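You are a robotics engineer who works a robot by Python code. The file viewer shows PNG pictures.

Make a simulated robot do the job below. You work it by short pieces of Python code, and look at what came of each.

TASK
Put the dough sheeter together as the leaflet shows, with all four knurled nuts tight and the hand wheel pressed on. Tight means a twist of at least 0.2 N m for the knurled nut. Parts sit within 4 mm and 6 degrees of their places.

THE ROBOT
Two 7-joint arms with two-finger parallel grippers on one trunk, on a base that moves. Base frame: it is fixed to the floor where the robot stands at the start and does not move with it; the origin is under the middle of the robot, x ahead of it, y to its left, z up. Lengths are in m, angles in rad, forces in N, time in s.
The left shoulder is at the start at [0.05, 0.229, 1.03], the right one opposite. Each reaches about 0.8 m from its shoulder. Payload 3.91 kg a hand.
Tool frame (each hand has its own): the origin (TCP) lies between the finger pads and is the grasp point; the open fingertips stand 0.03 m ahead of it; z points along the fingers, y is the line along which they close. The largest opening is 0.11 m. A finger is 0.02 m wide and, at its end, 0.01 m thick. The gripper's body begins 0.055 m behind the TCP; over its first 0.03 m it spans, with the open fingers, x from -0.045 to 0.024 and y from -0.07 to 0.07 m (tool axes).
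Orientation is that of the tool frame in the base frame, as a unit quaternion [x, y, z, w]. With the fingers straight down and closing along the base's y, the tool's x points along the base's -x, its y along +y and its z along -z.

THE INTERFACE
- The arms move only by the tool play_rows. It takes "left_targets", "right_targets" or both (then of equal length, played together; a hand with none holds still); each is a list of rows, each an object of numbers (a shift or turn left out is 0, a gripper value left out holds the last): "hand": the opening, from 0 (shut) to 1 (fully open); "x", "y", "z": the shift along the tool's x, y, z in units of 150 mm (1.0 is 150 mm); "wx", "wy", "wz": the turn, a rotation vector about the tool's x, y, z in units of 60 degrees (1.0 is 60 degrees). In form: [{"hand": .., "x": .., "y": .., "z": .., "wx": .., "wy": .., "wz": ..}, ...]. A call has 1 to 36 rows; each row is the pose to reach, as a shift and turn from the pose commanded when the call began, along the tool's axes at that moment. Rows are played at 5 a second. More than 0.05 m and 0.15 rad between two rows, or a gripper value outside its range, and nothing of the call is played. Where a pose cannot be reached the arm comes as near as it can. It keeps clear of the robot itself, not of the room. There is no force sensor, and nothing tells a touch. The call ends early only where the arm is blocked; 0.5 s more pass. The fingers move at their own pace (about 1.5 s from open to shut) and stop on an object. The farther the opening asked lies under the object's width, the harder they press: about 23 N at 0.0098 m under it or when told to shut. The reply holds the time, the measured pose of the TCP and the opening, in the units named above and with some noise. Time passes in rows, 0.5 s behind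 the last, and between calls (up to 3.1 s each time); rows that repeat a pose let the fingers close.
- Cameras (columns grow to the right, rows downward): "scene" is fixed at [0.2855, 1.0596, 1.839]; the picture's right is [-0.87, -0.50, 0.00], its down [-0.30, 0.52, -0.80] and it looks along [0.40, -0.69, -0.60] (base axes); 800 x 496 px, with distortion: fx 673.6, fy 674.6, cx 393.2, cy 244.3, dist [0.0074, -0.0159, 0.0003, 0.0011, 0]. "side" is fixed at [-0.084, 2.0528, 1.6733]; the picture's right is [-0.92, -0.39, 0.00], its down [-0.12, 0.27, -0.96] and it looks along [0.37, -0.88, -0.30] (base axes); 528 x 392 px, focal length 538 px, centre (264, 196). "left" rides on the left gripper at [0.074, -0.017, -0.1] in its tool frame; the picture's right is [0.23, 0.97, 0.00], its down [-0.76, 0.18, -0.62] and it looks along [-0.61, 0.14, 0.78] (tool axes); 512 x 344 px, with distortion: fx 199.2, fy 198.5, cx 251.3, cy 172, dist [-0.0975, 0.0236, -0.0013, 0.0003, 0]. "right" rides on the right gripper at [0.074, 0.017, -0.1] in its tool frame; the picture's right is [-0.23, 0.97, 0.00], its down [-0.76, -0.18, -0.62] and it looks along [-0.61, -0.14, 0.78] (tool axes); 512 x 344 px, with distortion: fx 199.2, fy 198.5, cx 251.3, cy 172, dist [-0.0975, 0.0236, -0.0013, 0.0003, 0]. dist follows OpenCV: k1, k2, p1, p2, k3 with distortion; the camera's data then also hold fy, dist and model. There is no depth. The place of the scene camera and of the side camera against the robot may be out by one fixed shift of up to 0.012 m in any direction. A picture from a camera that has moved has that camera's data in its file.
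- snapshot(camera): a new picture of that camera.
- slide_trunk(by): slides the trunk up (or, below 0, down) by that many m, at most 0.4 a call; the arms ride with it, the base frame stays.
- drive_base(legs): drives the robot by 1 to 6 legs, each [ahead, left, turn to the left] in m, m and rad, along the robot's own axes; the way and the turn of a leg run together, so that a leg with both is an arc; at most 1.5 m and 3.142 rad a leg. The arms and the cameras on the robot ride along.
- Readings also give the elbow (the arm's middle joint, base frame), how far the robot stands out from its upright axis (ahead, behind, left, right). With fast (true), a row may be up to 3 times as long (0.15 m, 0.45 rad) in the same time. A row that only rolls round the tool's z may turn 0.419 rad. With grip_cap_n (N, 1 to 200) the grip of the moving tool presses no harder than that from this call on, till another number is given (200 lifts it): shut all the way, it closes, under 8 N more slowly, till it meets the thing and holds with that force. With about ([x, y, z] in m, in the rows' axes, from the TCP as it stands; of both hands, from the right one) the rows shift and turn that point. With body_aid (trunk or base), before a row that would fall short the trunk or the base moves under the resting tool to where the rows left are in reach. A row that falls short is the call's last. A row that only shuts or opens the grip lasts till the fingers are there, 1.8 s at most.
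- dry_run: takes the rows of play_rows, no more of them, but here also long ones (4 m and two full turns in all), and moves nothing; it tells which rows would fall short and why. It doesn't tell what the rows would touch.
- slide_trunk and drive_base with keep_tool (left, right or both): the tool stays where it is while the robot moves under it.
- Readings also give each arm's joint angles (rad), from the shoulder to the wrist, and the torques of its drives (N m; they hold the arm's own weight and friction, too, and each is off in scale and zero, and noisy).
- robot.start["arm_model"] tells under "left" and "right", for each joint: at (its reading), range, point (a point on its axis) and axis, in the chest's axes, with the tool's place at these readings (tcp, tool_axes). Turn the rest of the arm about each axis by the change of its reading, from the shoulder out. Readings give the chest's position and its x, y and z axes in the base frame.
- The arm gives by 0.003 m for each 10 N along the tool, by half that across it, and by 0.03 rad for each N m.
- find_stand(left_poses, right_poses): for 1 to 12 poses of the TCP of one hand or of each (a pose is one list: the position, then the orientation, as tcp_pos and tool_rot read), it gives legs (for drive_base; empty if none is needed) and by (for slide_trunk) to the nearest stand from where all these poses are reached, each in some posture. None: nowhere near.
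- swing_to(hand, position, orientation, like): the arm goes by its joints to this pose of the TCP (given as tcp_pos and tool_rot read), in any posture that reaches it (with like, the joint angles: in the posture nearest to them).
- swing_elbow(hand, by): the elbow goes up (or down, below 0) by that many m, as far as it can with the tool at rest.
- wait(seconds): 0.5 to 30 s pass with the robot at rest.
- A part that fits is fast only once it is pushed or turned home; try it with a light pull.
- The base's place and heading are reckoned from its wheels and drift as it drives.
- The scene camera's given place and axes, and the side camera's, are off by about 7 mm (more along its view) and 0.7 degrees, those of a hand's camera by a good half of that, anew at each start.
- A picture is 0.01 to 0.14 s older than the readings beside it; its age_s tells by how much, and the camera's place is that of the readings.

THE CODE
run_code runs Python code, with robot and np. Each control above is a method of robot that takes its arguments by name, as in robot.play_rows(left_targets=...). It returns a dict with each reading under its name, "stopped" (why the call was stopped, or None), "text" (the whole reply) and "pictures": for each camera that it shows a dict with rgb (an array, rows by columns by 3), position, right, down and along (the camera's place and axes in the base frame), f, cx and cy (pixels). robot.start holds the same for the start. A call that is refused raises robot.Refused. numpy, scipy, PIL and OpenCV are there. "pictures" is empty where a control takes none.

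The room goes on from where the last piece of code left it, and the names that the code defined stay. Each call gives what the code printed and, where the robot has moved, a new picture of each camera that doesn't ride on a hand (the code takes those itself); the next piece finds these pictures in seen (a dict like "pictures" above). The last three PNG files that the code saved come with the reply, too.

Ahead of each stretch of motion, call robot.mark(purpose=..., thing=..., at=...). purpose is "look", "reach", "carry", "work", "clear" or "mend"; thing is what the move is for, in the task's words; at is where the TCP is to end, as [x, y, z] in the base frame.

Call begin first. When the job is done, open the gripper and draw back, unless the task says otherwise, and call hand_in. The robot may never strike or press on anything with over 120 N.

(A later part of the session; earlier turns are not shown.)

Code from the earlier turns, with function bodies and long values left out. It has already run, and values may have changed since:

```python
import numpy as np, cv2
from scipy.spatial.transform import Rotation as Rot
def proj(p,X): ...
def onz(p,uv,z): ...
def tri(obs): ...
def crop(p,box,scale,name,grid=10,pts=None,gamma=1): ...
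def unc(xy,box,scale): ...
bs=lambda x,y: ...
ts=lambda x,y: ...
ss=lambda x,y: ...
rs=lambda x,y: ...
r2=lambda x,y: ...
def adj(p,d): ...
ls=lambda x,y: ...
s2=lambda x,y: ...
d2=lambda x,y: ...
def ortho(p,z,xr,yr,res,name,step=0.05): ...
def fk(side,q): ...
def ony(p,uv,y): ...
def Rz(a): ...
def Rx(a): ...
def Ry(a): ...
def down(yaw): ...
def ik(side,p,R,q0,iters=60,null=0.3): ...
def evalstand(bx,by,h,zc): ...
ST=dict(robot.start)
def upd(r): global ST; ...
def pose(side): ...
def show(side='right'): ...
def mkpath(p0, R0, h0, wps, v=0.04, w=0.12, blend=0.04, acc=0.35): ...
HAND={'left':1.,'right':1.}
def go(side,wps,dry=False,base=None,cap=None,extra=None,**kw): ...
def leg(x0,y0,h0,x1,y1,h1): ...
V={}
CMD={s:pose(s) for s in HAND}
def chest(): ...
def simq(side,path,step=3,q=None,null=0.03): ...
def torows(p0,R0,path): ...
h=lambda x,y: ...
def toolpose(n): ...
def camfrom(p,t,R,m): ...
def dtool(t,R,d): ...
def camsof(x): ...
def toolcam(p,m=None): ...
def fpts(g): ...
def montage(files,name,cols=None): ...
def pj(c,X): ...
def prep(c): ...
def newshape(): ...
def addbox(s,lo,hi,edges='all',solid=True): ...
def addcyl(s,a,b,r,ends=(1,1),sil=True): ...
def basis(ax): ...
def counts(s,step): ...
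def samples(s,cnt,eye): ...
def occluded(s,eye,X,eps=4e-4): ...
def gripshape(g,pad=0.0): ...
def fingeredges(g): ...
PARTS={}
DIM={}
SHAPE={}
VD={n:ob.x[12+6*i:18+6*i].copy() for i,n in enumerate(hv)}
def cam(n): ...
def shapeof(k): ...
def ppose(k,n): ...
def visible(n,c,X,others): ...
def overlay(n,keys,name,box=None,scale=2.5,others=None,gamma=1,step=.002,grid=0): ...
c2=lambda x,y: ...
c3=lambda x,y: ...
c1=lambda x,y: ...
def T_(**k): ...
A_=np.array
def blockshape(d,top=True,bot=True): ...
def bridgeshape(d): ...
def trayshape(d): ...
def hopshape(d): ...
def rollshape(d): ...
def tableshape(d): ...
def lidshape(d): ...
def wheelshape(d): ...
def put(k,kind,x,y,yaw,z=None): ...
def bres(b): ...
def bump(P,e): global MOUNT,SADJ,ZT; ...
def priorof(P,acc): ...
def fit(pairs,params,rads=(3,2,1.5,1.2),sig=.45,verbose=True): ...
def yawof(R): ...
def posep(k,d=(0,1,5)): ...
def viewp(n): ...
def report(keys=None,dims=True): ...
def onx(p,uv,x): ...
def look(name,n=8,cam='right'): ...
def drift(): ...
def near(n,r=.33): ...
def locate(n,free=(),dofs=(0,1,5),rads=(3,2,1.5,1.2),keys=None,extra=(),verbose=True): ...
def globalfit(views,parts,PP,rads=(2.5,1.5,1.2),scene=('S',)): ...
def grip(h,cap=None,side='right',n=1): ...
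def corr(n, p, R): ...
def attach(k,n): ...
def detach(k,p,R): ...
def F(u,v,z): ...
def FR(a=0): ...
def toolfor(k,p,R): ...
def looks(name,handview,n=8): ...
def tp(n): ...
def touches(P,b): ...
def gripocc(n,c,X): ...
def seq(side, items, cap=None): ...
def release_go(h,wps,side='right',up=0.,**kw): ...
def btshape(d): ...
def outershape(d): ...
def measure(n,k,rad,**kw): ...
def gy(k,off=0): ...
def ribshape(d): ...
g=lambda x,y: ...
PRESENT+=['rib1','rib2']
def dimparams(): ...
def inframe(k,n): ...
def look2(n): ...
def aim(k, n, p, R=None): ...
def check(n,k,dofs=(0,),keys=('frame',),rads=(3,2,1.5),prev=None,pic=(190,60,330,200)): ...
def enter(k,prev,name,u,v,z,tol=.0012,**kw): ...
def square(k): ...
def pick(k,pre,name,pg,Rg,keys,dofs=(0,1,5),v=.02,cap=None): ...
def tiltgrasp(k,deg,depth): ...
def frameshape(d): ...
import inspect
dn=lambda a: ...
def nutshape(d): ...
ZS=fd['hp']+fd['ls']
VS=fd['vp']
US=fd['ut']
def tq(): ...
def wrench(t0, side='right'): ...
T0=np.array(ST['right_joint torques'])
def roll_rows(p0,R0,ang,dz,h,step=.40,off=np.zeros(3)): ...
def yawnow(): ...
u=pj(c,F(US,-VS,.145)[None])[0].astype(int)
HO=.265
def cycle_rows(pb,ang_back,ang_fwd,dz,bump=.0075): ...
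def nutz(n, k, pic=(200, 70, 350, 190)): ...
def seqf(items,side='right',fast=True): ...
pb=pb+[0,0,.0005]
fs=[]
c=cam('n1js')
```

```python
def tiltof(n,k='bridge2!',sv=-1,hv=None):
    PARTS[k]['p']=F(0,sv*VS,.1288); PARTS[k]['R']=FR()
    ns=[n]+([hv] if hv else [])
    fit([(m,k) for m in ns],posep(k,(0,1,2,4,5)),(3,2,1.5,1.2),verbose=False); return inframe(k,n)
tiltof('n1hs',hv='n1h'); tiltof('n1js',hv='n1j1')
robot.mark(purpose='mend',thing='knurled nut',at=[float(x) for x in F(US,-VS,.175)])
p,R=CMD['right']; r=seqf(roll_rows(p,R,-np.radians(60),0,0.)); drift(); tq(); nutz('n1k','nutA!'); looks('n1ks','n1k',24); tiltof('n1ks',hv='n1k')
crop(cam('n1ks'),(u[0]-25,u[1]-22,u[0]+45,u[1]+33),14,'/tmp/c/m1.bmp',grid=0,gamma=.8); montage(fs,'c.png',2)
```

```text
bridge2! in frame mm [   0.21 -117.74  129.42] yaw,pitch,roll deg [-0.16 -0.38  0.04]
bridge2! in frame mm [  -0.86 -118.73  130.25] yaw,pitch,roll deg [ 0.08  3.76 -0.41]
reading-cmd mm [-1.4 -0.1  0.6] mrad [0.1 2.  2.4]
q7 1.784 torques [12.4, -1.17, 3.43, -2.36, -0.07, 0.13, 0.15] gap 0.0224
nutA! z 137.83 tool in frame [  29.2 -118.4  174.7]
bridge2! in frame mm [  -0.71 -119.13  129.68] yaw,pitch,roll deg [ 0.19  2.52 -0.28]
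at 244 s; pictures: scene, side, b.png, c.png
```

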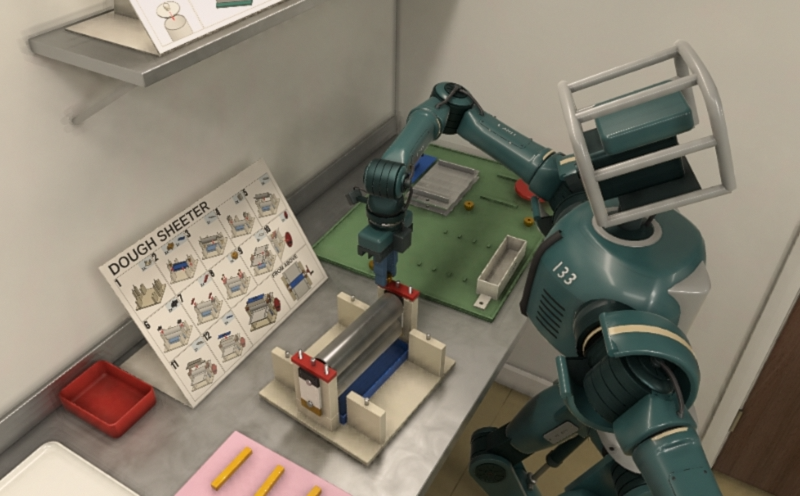

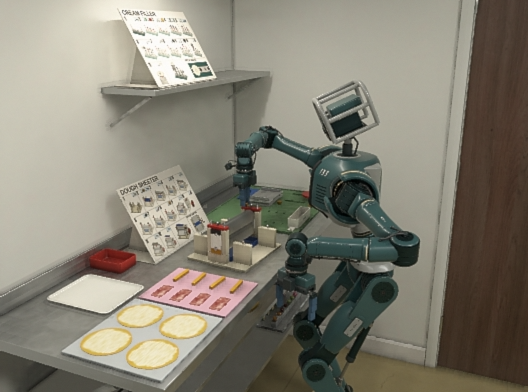

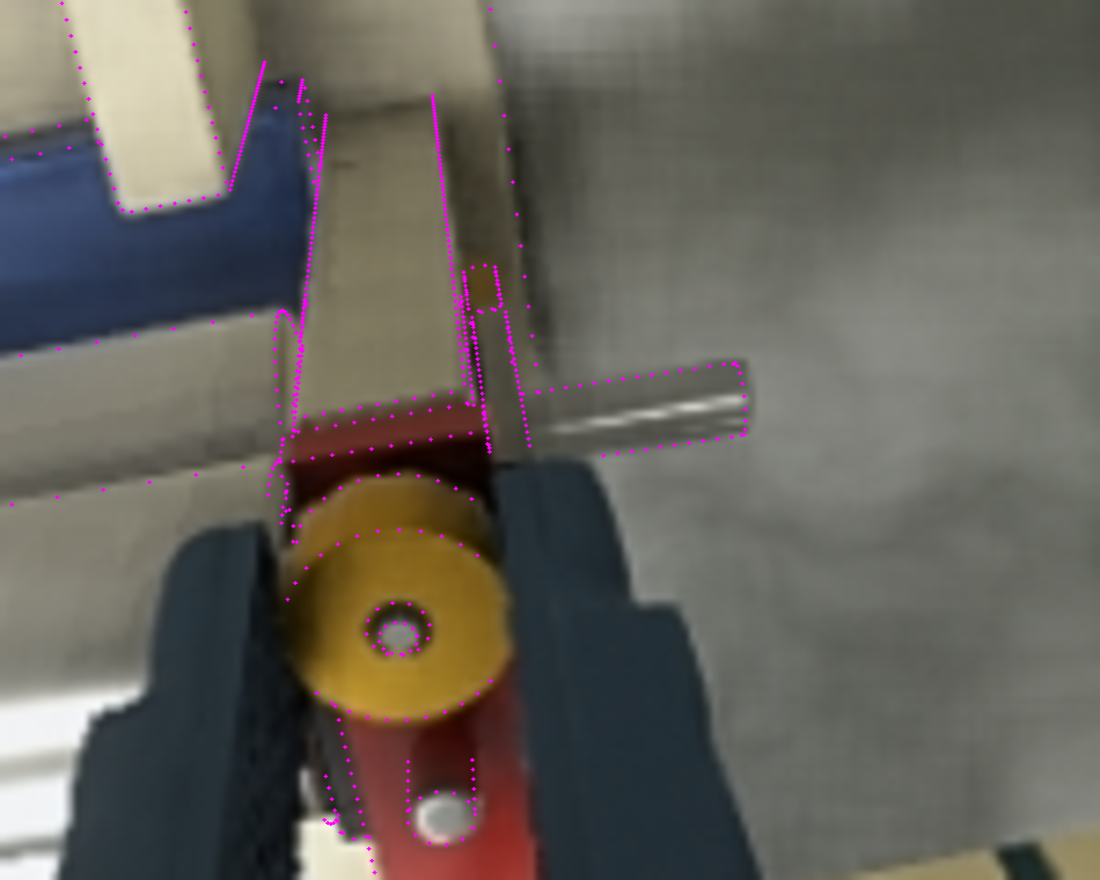

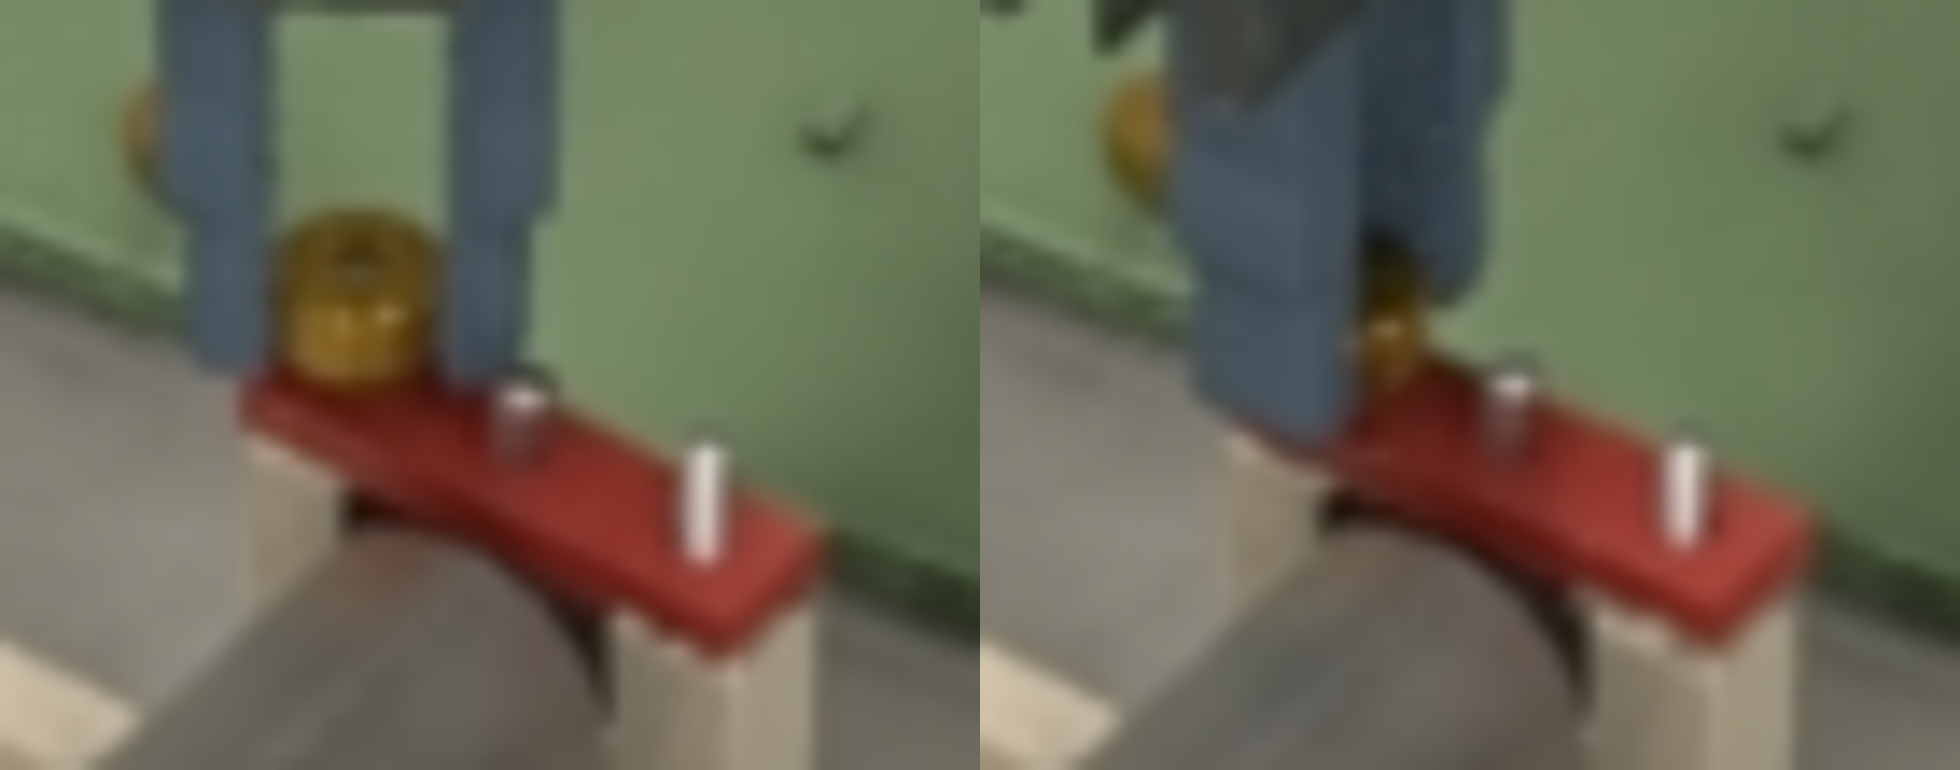

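```python
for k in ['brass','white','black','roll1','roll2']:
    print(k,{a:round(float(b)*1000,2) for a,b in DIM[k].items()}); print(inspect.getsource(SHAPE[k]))
for k in PRESENT:
    if k.endswith('!'): print(k,np.round(FR().T@(PARTS[k]['p']-F(0,0,0))*1000,1),np.round(np.degrees(Rot.from_matrix(FR().T@PARTS[k]['R']).as_euler('zyx')),1))
crop(V['n1h'],(240,50,340,160),10,'a.png',grid=0,gamma=.5)
crop(V['n1k'],(230,70,320,150),11,'b.png',grid=0,gamma=.5)
c=cam('n1ks'); u2=pj(c,F(0,.128,.08)[None])[0].astype(int); crop(c,(u2[0]-40,u2[1]-50,u2[0]+40,u2[1]+45),11,'c.png',grid=0,gamma=.8)
```

```text
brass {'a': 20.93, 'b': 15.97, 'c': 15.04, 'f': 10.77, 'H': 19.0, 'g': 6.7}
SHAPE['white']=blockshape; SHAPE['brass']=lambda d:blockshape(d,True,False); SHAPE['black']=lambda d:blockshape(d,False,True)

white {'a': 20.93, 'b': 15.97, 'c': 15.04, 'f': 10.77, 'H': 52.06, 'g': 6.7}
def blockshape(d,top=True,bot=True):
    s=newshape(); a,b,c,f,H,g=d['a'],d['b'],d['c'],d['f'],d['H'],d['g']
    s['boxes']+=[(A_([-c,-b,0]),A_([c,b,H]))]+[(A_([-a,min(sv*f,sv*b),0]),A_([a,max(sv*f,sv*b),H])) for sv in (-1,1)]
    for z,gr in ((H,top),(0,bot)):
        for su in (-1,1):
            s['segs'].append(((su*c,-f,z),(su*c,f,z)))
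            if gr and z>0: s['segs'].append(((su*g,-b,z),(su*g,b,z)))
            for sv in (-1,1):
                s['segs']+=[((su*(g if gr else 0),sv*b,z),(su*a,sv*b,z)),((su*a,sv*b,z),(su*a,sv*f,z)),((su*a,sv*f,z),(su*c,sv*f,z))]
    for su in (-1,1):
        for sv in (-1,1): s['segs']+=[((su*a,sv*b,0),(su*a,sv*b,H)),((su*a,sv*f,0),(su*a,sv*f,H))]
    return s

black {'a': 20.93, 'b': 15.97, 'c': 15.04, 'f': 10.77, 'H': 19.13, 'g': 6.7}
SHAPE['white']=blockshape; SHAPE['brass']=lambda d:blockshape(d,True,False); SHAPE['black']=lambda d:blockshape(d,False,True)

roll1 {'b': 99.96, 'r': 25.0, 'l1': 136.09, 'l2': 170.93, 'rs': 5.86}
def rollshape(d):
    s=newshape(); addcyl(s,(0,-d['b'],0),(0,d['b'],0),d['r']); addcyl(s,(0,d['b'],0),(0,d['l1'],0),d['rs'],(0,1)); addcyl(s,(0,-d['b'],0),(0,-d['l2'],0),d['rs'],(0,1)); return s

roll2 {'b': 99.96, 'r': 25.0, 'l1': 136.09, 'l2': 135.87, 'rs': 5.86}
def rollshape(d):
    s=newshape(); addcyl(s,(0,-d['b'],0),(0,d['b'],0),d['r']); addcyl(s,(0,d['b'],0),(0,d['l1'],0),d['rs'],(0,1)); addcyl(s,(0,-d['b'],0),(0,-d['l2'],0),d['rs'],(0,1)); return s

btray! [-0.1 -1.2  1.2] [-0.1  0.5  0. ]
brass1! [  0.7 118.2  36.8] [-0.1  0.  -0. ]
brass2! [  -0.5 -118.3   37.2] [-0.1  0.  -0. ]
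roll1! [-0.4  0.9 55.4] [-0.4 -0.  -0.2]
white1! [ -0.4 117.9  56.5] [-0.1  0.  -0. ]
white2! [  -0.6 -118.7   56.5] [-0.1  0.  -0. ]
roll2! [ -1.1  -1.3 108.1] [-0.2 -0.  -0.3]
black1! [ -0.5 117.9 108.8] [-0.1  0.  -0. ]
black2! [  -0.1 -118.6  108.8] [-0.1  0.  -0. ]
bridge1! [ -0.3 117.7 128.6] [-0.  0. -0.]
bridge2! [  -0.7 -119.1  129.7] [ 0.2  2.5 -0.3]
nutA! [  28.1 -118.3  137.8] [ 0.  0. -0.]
at 244 s; pictures: a.png, b.png, c.png
```

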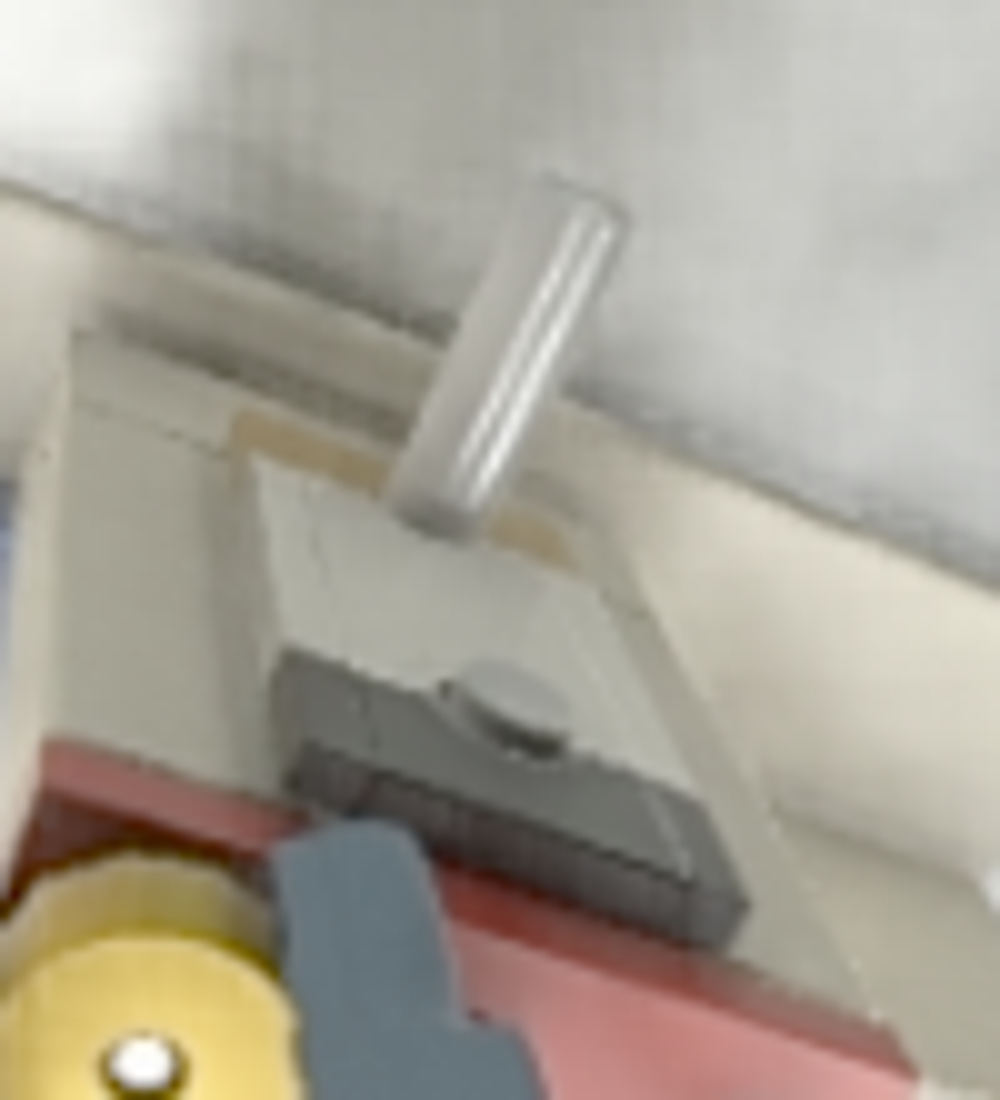

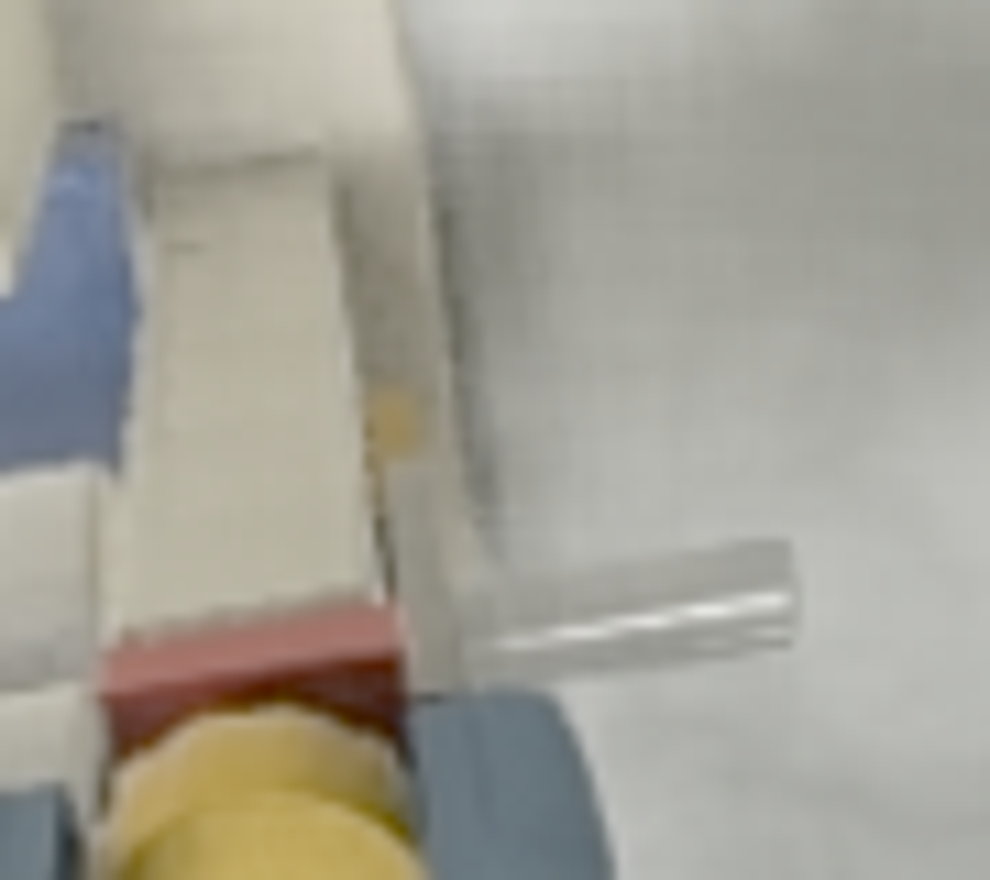

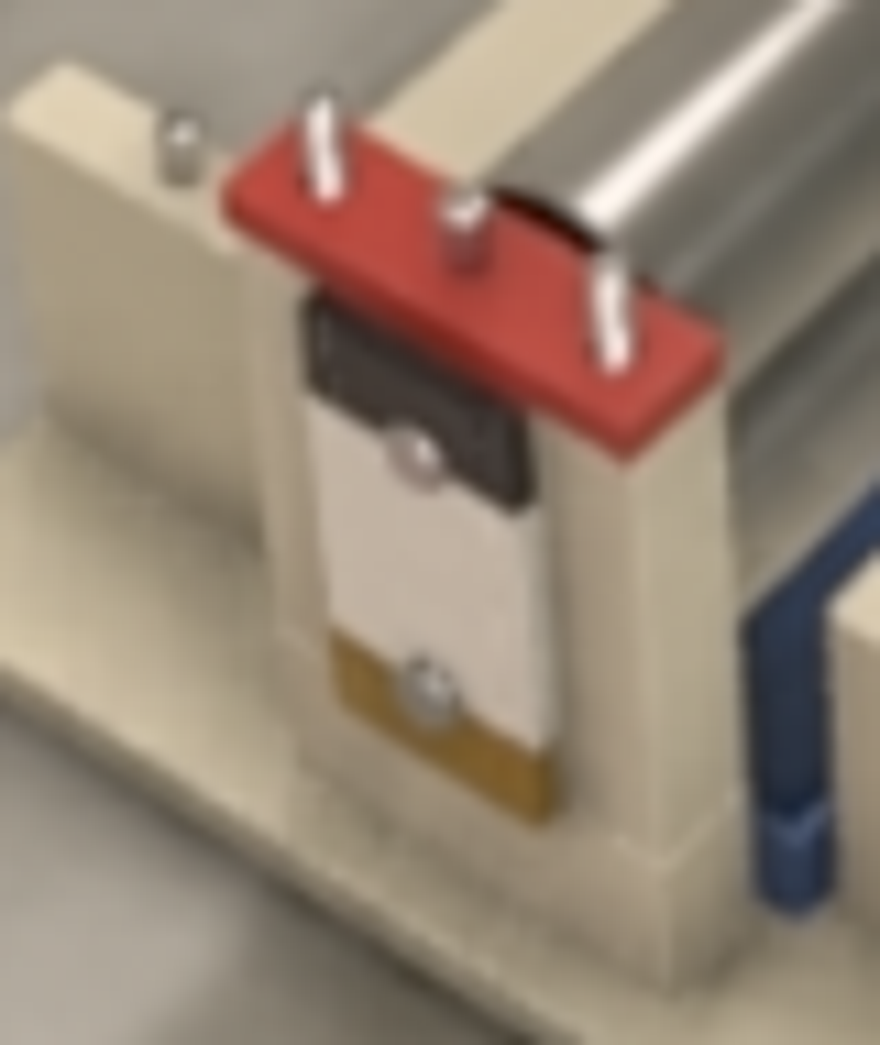

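```python
robot.mark(purpose='mend',thing='knurled nut',at=[float(x) for x in F(US,-VS,.175)])
p,R=CMD['right']; r=seqf(roll_rows(p,R,-np.radians(135),.0004,0.)); drift(); tq(); nutz('n1l','nutA!'); looks('n1ls','n1l',24); tiltof('n1ls',hv='n1l'); print(yawnow())
crop(cam('n1ls'),(u[0]-25,u[1]-22,u[0]+45,u[1]+33),14,'/tmp/c/m1.bmp',grid=0,gamma=.8); montage(fs,'c.png',2)
```

```text
reading-cmd mm [-1.3 -0.2  0.5] mrad [0.8 1.8 1.7]
q7 -0.541 torques [13.14, -0.55, 3.13, -1.61, 0.07, 0.26, 0.18] gap 0.0224
nutA! z 138.49 tool in frame [  27.2 -117.1  176.1]
bridge2! in frame mm [  -0.85 -119.15  129.08] yaw,pitch,roll deg [-0.35  0.79 -0.07]
-48.00000000000003
at 246 s; pictures: scene, side, b.png, c.png
```

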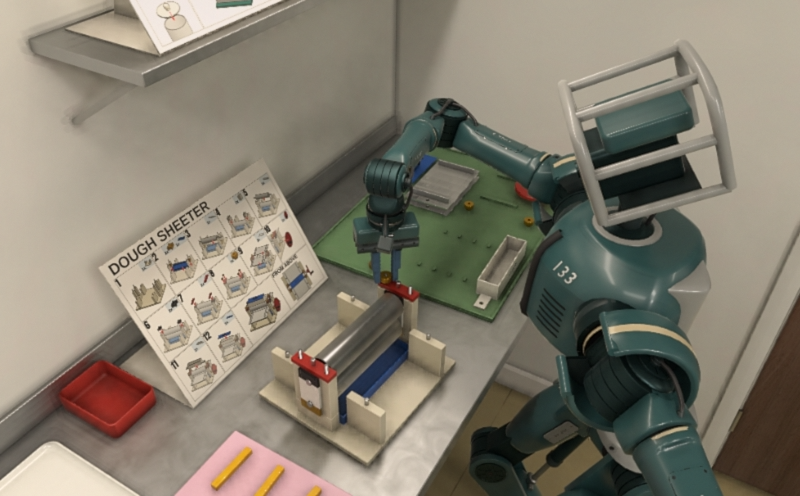

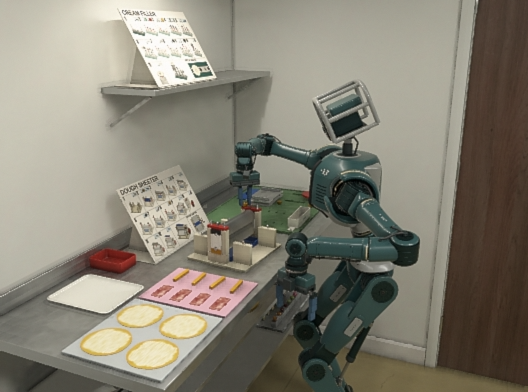

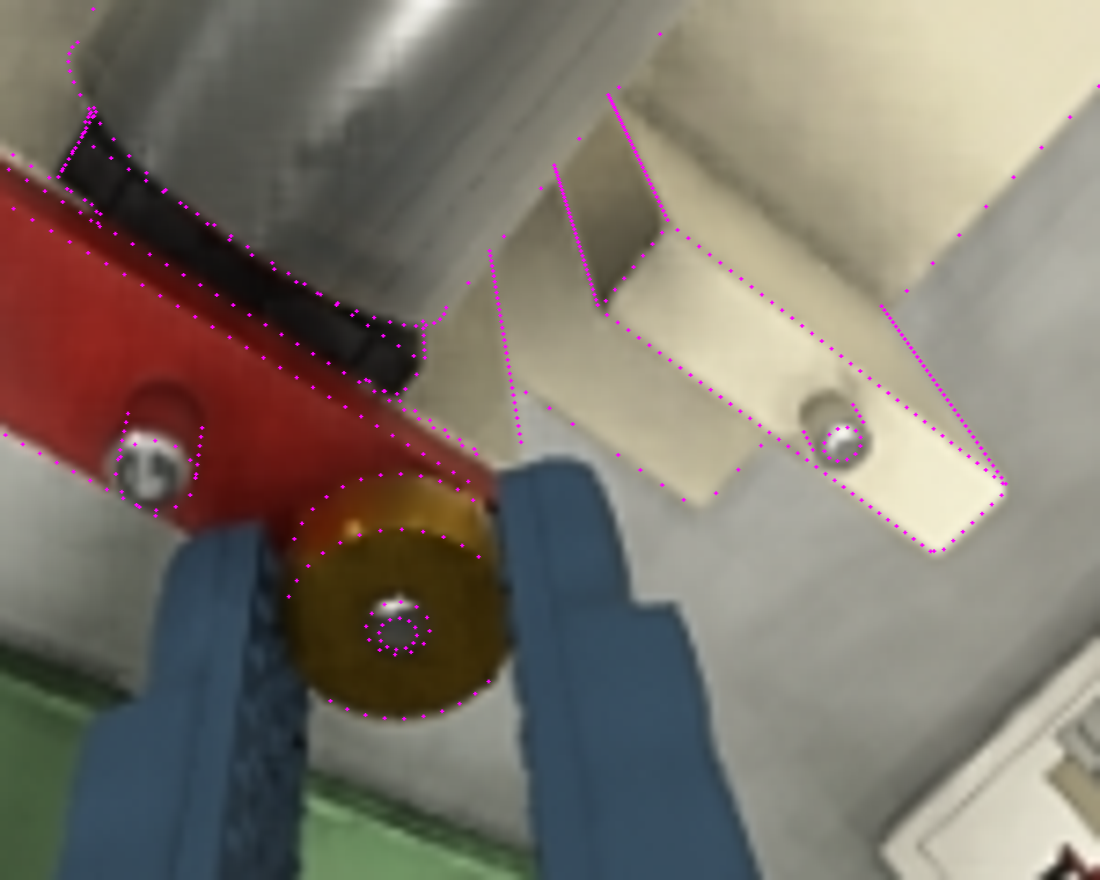

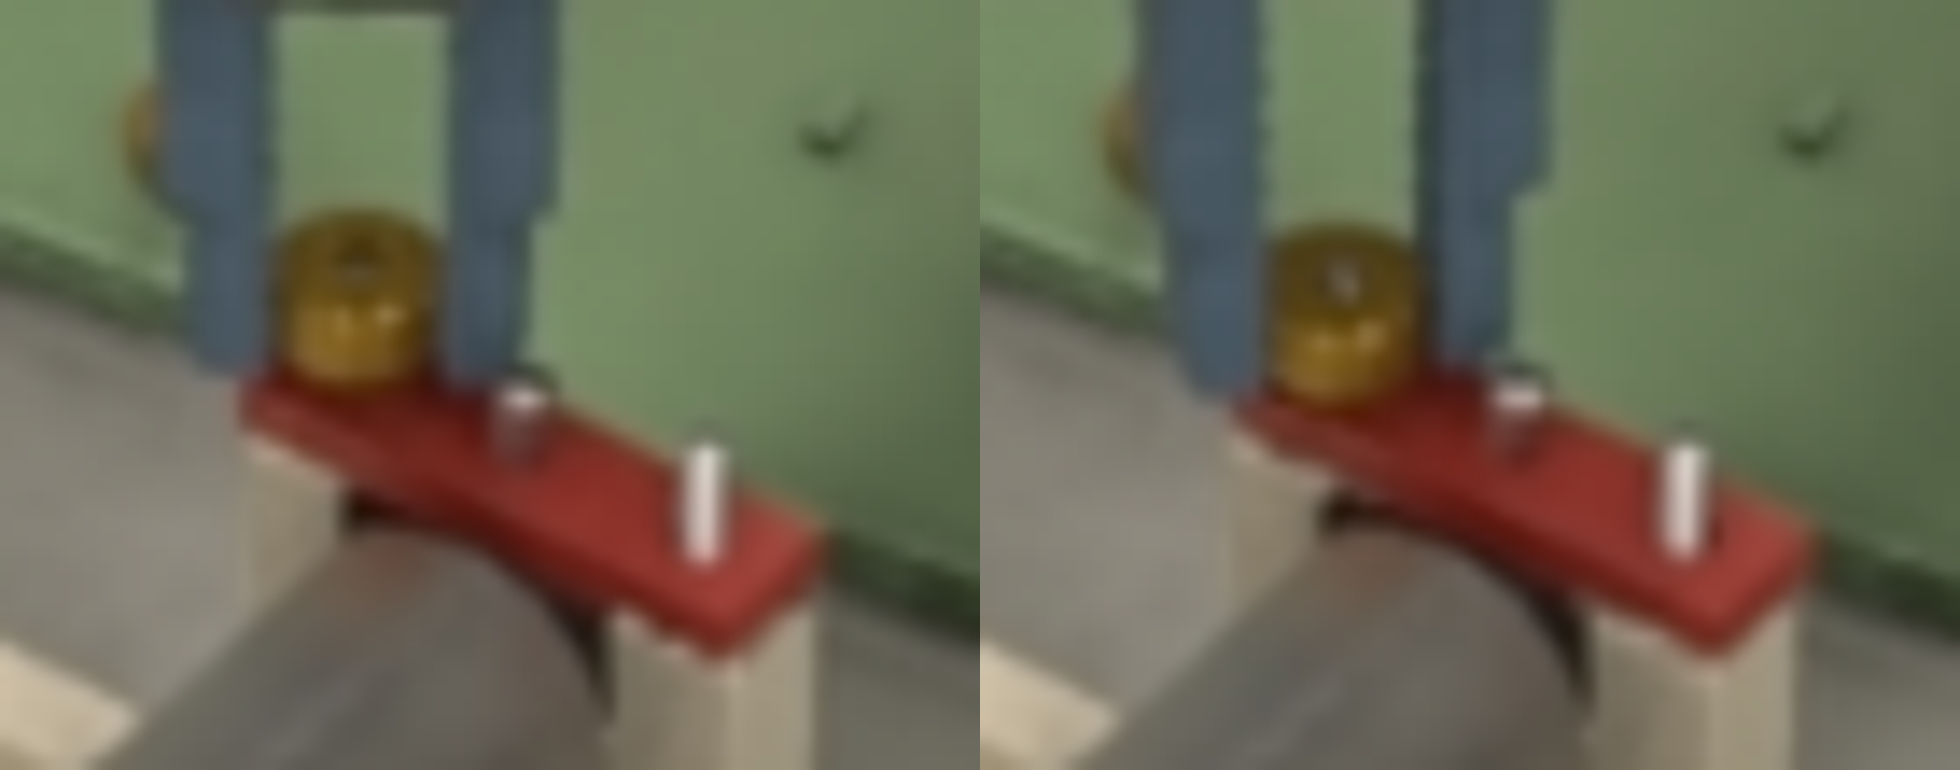

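```python
print('cmd in frame',np.round(FR().T@(CMD['right'][0]-F(0,0,0))*1000,2),[(n,np.round(VD[n][:3]*1000,1)) for n in ['n1k','n1l']])
CA=CMD['right'][0].copy(); FLAT={'nutA':-48.}
p0,R0=CMD['right']; nB=A_([.8837,.0625,.8666]); Rg=dn(50); pg=nB+[0,0,.036]
wps=[(p0+[0,0,.03],R0,.30),(A_([nB[0]-.03,nB[1]+.03,1.04]),dn(20),.31),(pg+[0,0,.022],Rg,.31)]
path=go('right',wps,dry=True,w=.14); simq('right',path,4)
robot.mark(purpose='reach',thing='knurled nut',at=[float(x) for x in pg])
release_go(HO,wps,w=.14); drift(); tq()
look2('n2a'); locate('n2a',free=['nutB'],dofs=(0,1),keys=['nutB']); report(['nutB'],False)
overlay('n2a',PRESENT,'b.png',(130,20,400,220),4)
```

```text
cmd in frame [  27.87 -118.11  175.85] [('n1k', array([ 1.3, -0.4, -0.7])), ('n1l', array([-0.5,  1.1,  0.2]))]
16 rows: every row is in reach
[0.756 0.232 1.054] e 0.0000 [ 1.81  0.59 -1.52  1.89 -1.32  1.68 -0.55] elb [ 0.79 -0.06  1.21]
[0.788 0.186 1.065] e 0.0000 [ 1.88  0.74 -1.58  1.9  -1.29  1.69 -1.08] elb [ 0.78 -0.11  1.21]
[0.834 0.121 1.047] e 0.0000 [ 1.87  0.94 -1.63  1.89 -1.35  1.69 -1.85] elb [ 0.76 -0.17  1.2 ]
[0.871 0.075 0.972] e 0.0000 [ 1.72  1.07 -1.7   1.86 -1.5   1.56 -2.57] elb [ 0.75 -0.2   1.16]
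[0.884 0.062 0.925] e 0.0000 [ 1.62  1.08 -1.72  1.82 -1.57  1.46 -2.84] elb [ 0.75 -0.2   1.15]
reading-cmd mm [-2.  -0.6 -1.2] mrad [-1.9 -5.3  1. ]
q7 -2.840 torques [11.94, 1.19, 3.92, 0.42, -0.05, -0.01, 0.28] gap 0.0335
n2a nutB:84/0.19 VD [-0.0001  0.0001 -0.0015 -0.0002 -0.0001  0.    ]
    nutB [0.8849 0.0625 0.8666] yaw 0.00
at 250 s; pictures: scene, side, b.png
```

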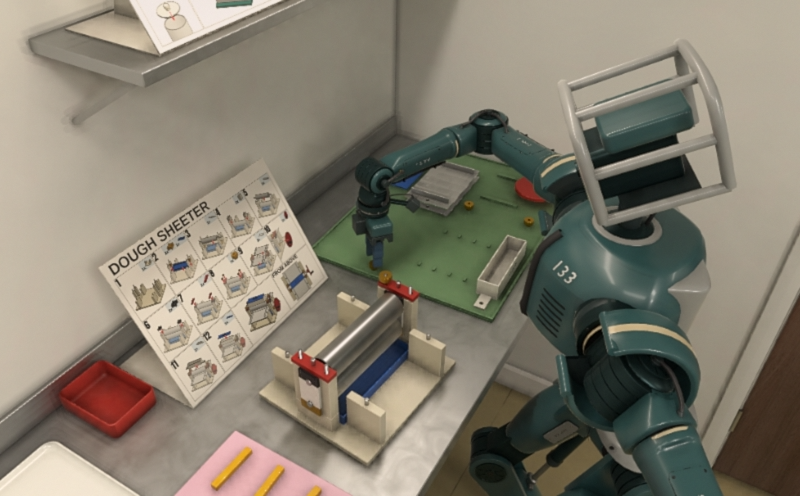

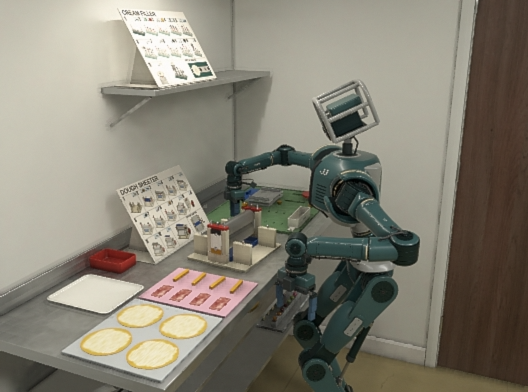

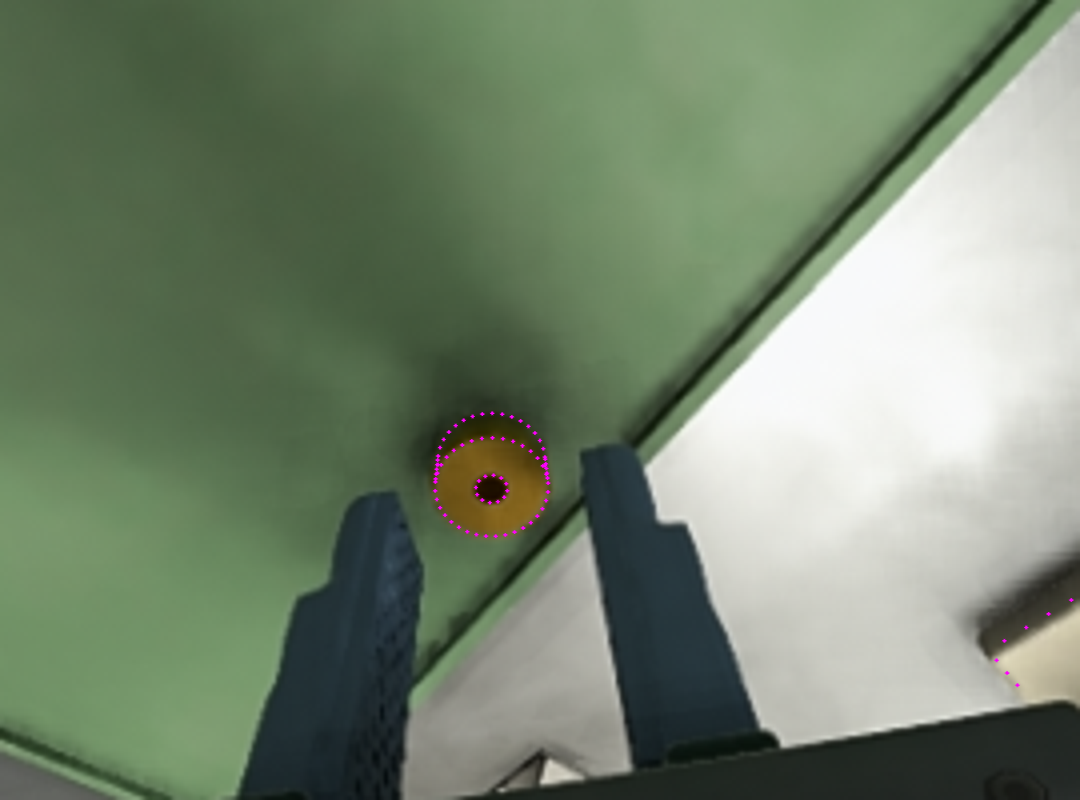

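```python
pg=PARTS['nutB']['p']-Rg@A_([-.0006,-.0001,.036])
robot.mark(purpose='reach',thing='knurled nut',at=[float(x) for x in pg])
pick('nutB','n2a','n2b',pg,Rg,['nutB'],dofs=(0,1),v=.012)
overlay('n2b',PRESENT,'c.png',(200,90,320,200),6,gamma=.8)
p0,R0=CMD['right']; Rn=dn(80)
pn=F(-US,-VS,ZS+.004)-Rn@PARTS['nutB@']['p']
wps=[(p0+[0,0,.05],R0,0),(A_([pn[0]+.06,pn[1]-.085,pn[2]+.018]),dn(66),0),(pn+[0,0,.016],Rn,0),(pn,Rn,0,.4)]
path=go('right',wps,dry=True,w=.14); simq('right',path,3)
```

```text
reading-cmd mm [-1.4 -0.8 -0.7] mrad [-3.  -3.6  1. ]
gap 0.0228
n2b nutB:55/0.09 VD [-0.     -0.     -0.0009  0.     -0.0001 -0.    ]
    nutB [0.8854 0.0631 0.8666] yaw 0.00
nutB in tool [-0.0014 -0.      0.0366] [ 1.3277 -2.8472 -0.0004]
13 rows: every row is in reach
[0.885 0.062 0.911] e 0.0000 [ 1.43  1.09 -1.53  1.81 -1.65  1.51 -2.85] elb [ 0.75 -0.21  1.12]
[0.854 0.084 0.986] e 0.0000 [ 1.59  1.06 -1.49  1.91 -1.53  1.66 -2.79] elb [ 0.75 -0.2   1.15]
[0.781 0.136 1.062] e 0.0000 [ 1.79  0.91 -1.45  2.03 -1.32  1.77 -2.64] elb [ 0.77 -0.16  1.19]
[0.711 0.221 1.082] e 0.0000 [ 1.87  0.59 -1.47  2.01 -1.22  1.71 -2.59] elb [ 0.79 -0.07  1.23]
[0.7   0.236 1.067] e 0.0000 [ 1.88  0.54 -1.51  2.01 -1.24  1.65 -2.6 ] elb [ 0.79 -0.05  1.23]
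at 252 s; pictures: scene, side, c.png
```

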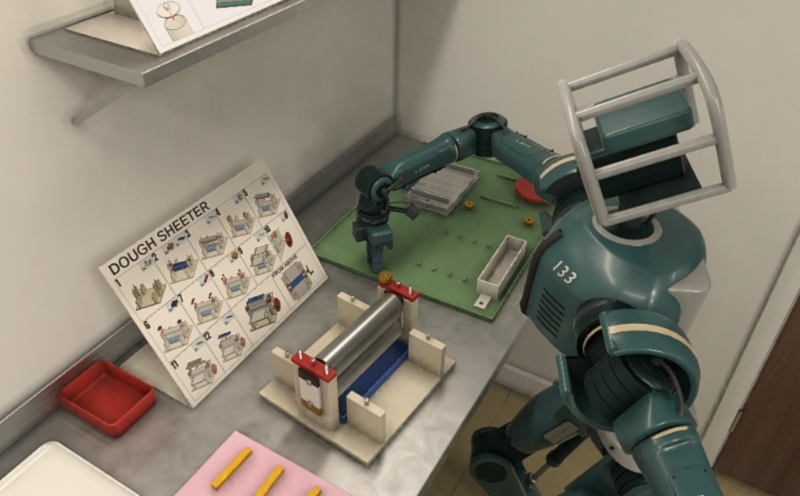

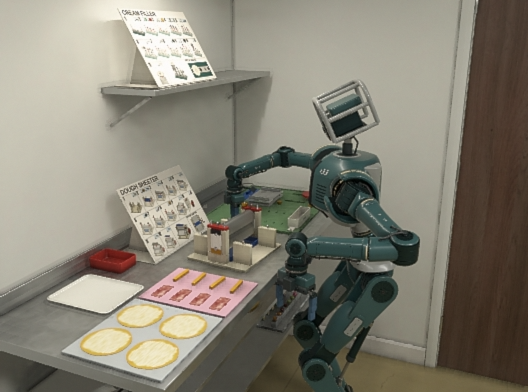

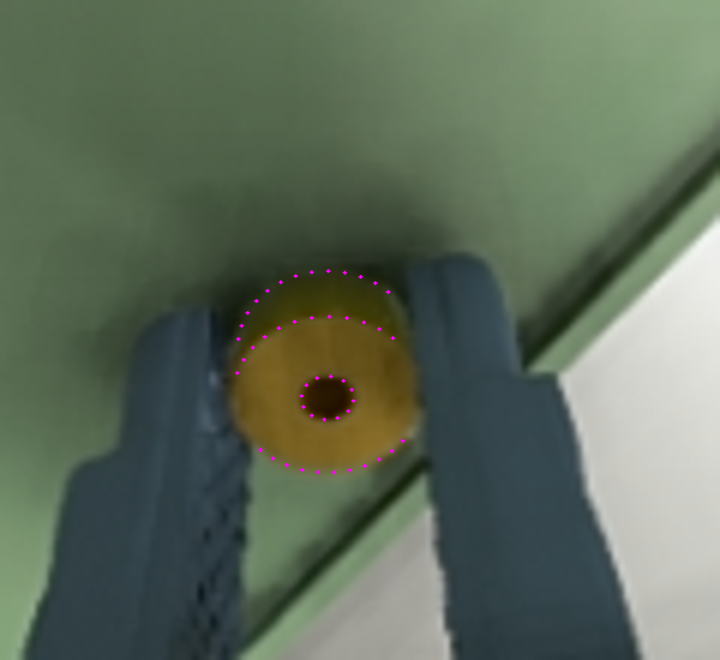

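```python
Rn=dn(90)
pn=F(-US,-VS,ZS+.004)-Rn@PARTS['nutB@']['p']
wps=[(p0+[0,0,.05],R0,0),(A_([pn[0]+.06,pn[1]-.085,pn[2]+.018]),dn(72),0),(pn+[0,0,.016],Rn,0),(pn,Rn,0,.4)]
robot.mark(purpose='carry',thing='knurled nut',at=[float(x) for x in pn])
r=go('right',wps,w=.14); drift(); tq()
e,Rb=check('n2c','nutB@',dofs=(0,),pic=(150,40,390,220)); print(PARTS['nutB@']['p'])
```

```text
reading-cmd mm [-1.7 -2.1 -1. ] mrad [-1.4  1.4 -4.2]
q7 -2.740 torques [13.08, -0.76, 3.6, -2.66, -0.07, 0.0, 0.32] gap 0.0228
n2c frame:359/0.23 nutB@:57/0.10 VD [ 0.0002 -0.0026 -0.0005 -0.0049  0.0028 -0.0019]
nutB@ in frame mm [ -27.73 -121.03  158.1 ] yaw,pitch,roll deg [46.07  0.12 -0.31]
[-0.0014 -0.      0.0366]
at 255 s; pictures: scene, side, b.png
```

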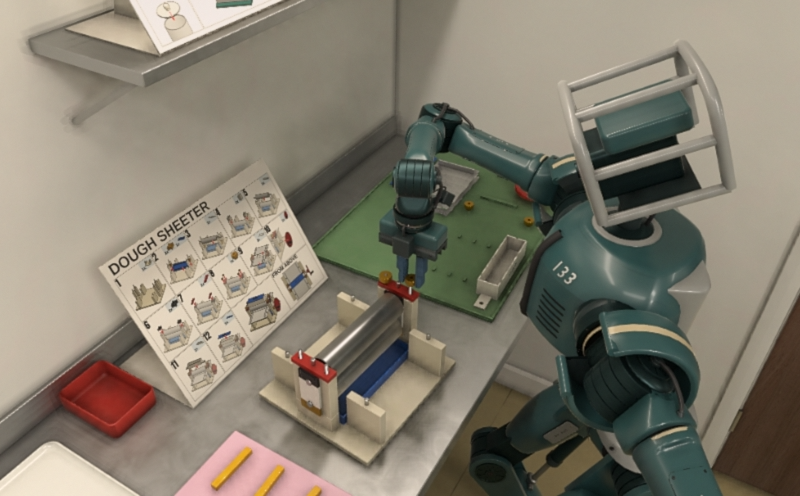

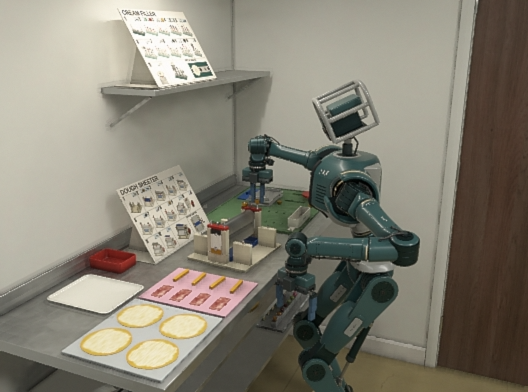

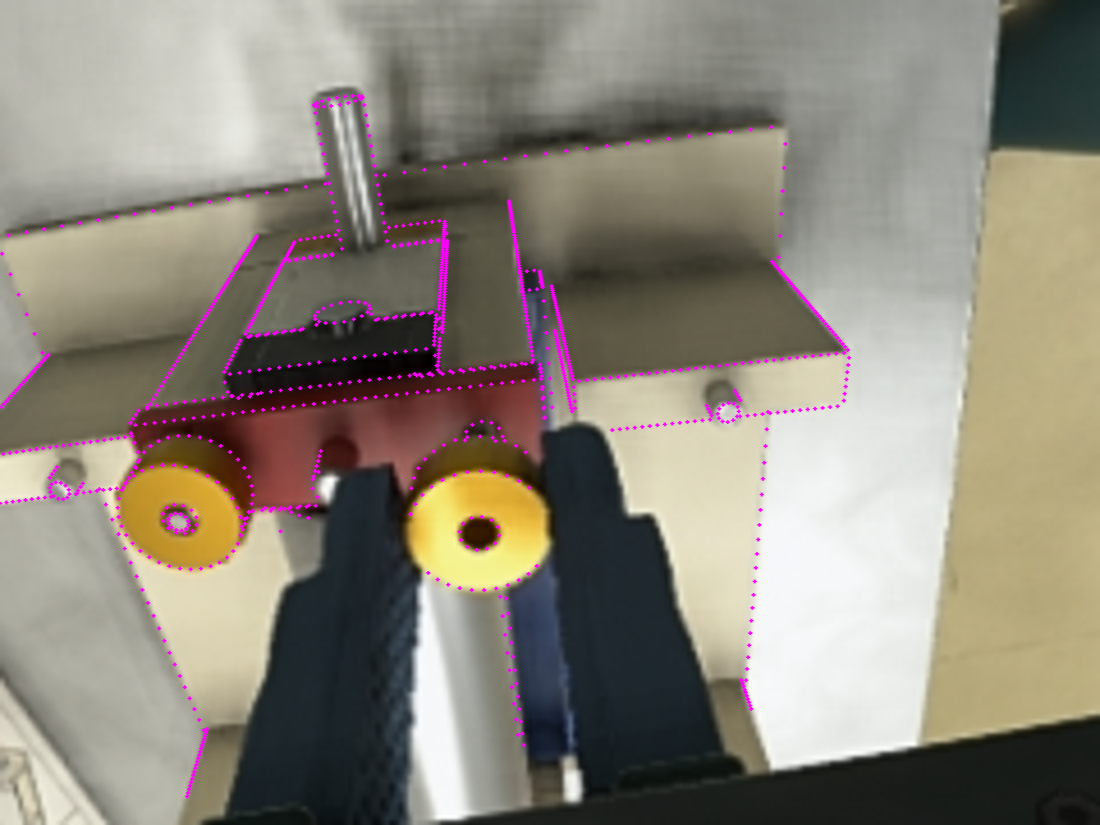

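```python
pa,Ra_=aim('nutB@','n2c',F(-US,-VS,ZS+.0025)); pb=pa-[0,0,.0065]
go('right',[(pa,Ra_),(pb,Ra_)],v=.004,blend=.0005); drift(); tq(); T0=np.array(ST['right_joint torques'])
e,Rb=check('n2d','nutB@',dofs=(0,2),prev='n2c',pic=(170,70,350,190)); print(PARTS['nutB@']['p'])
```

```text
reading-cmd mm [-1.7 -0.2 -1.1] mrad [-2.8  0.  -4.2]
q7 -2.735 torques [13.03, -0.2, 3.83, -1.97, 0.23, -0.3, 0.23] gap 0.0226
n2d frame:359/0.22 nutB@:57/0.10 VD [ 0.     -0.002  -0.001  -0.0065  0.0007 -0.0035]
nutB@ in frame mm [ -28.25 -118.08  150.5 ] yaw,pitch,roll deg [45.97 -0.01 -0.38]
[-0.0011 -0.      0.0362]
at 257 s; pictures: scene, side, b.png
```

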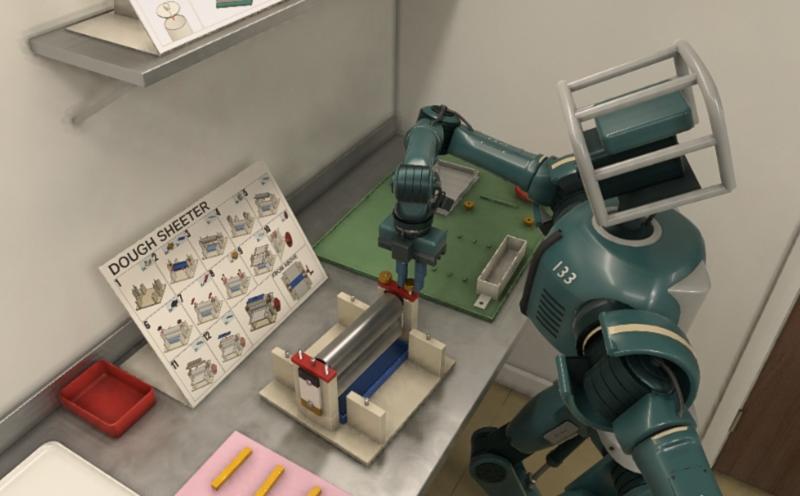

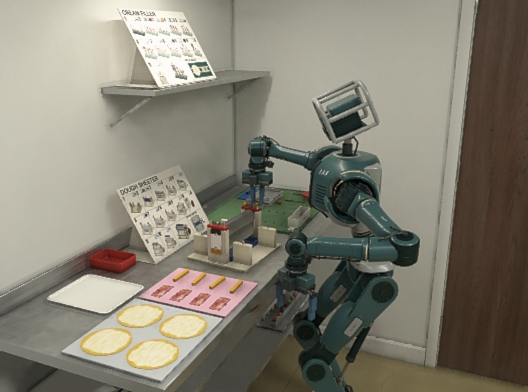

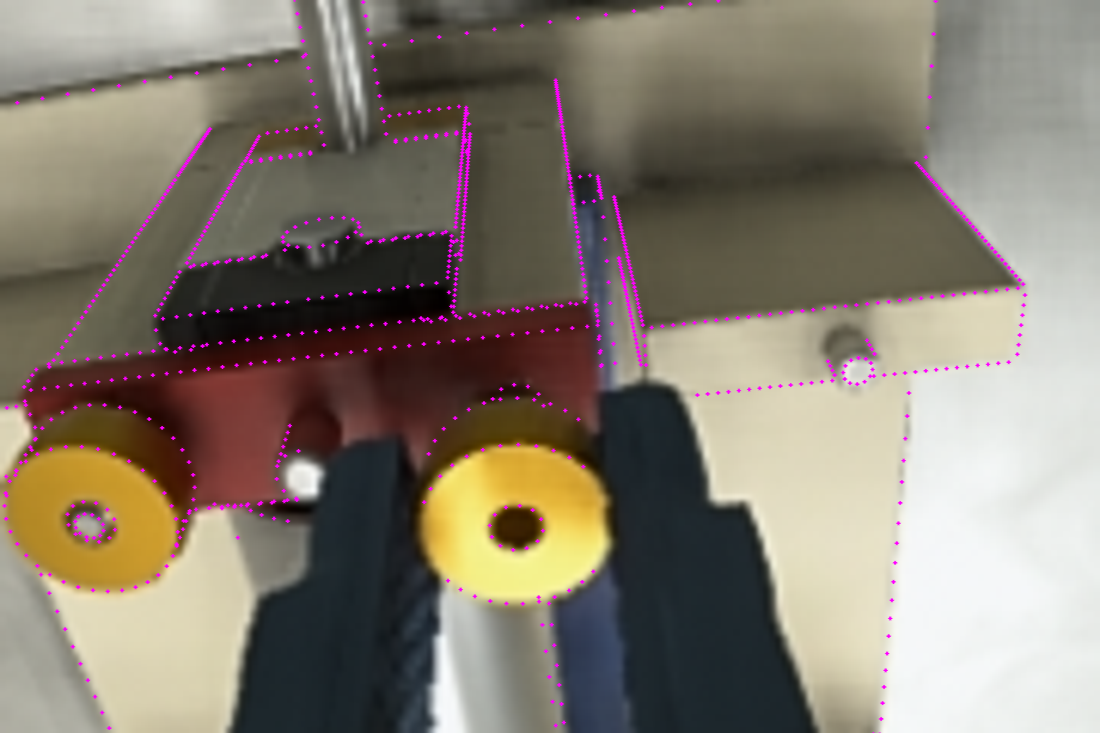

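```python
def firststroke(su,sv,drop,ang):
    p,R=CMD['right']; ax=F(su*US-.0002,sv*VS+.0002,0); print('cmd off axis',np.round((p-ax)[:2]*1000,1))
    rows=[(p+[0,0,-drop*u],R,0.) for u in (.3,.6,.85,1.)]; p1=rows[-1][0]
    rr=roll_rows(p1,R,np.radians(ang),-.0005,0.); d=np.r_[(ax-p1)[:2],0]
    rows+=[(q+d*min(1,(i+1)/6),Rq,h) for i,(q,Rq,h) in enumerate(rr)]
    return seqf(rows)
robot.mark(purpose='work',thing='knurled nut',at=[float(x) for x in F(-US,-VS,.177)])
r=firststroke(-1,-1,.0103,323); drift(); tq(); wrench(T0); print(yawnow())
detach('nutB',F(-US,-VS,.141),FR()); z=nutz('n2e','nutB!',pic=(170,70,350,190))
```

```text
cmd off axis [0.1 1.2]
reading-cmd mm [-1.  -0.9  0.2] mrad [ 4.5 -4.5  6.7]
q7 2.716 torques [9.35, -1.32, 2.55, -3.04, 0.54, 0.07, 0.39] gap 0.0223
wrench [-2.8 -2.9  3.9] [ 0.88 -0.68  0.17]
126.99999999999999
nutB! z 141.38 tool in frame [ -27.2 -119.7  178.6]
at 261 s; pictures: scene, side, b.png
```

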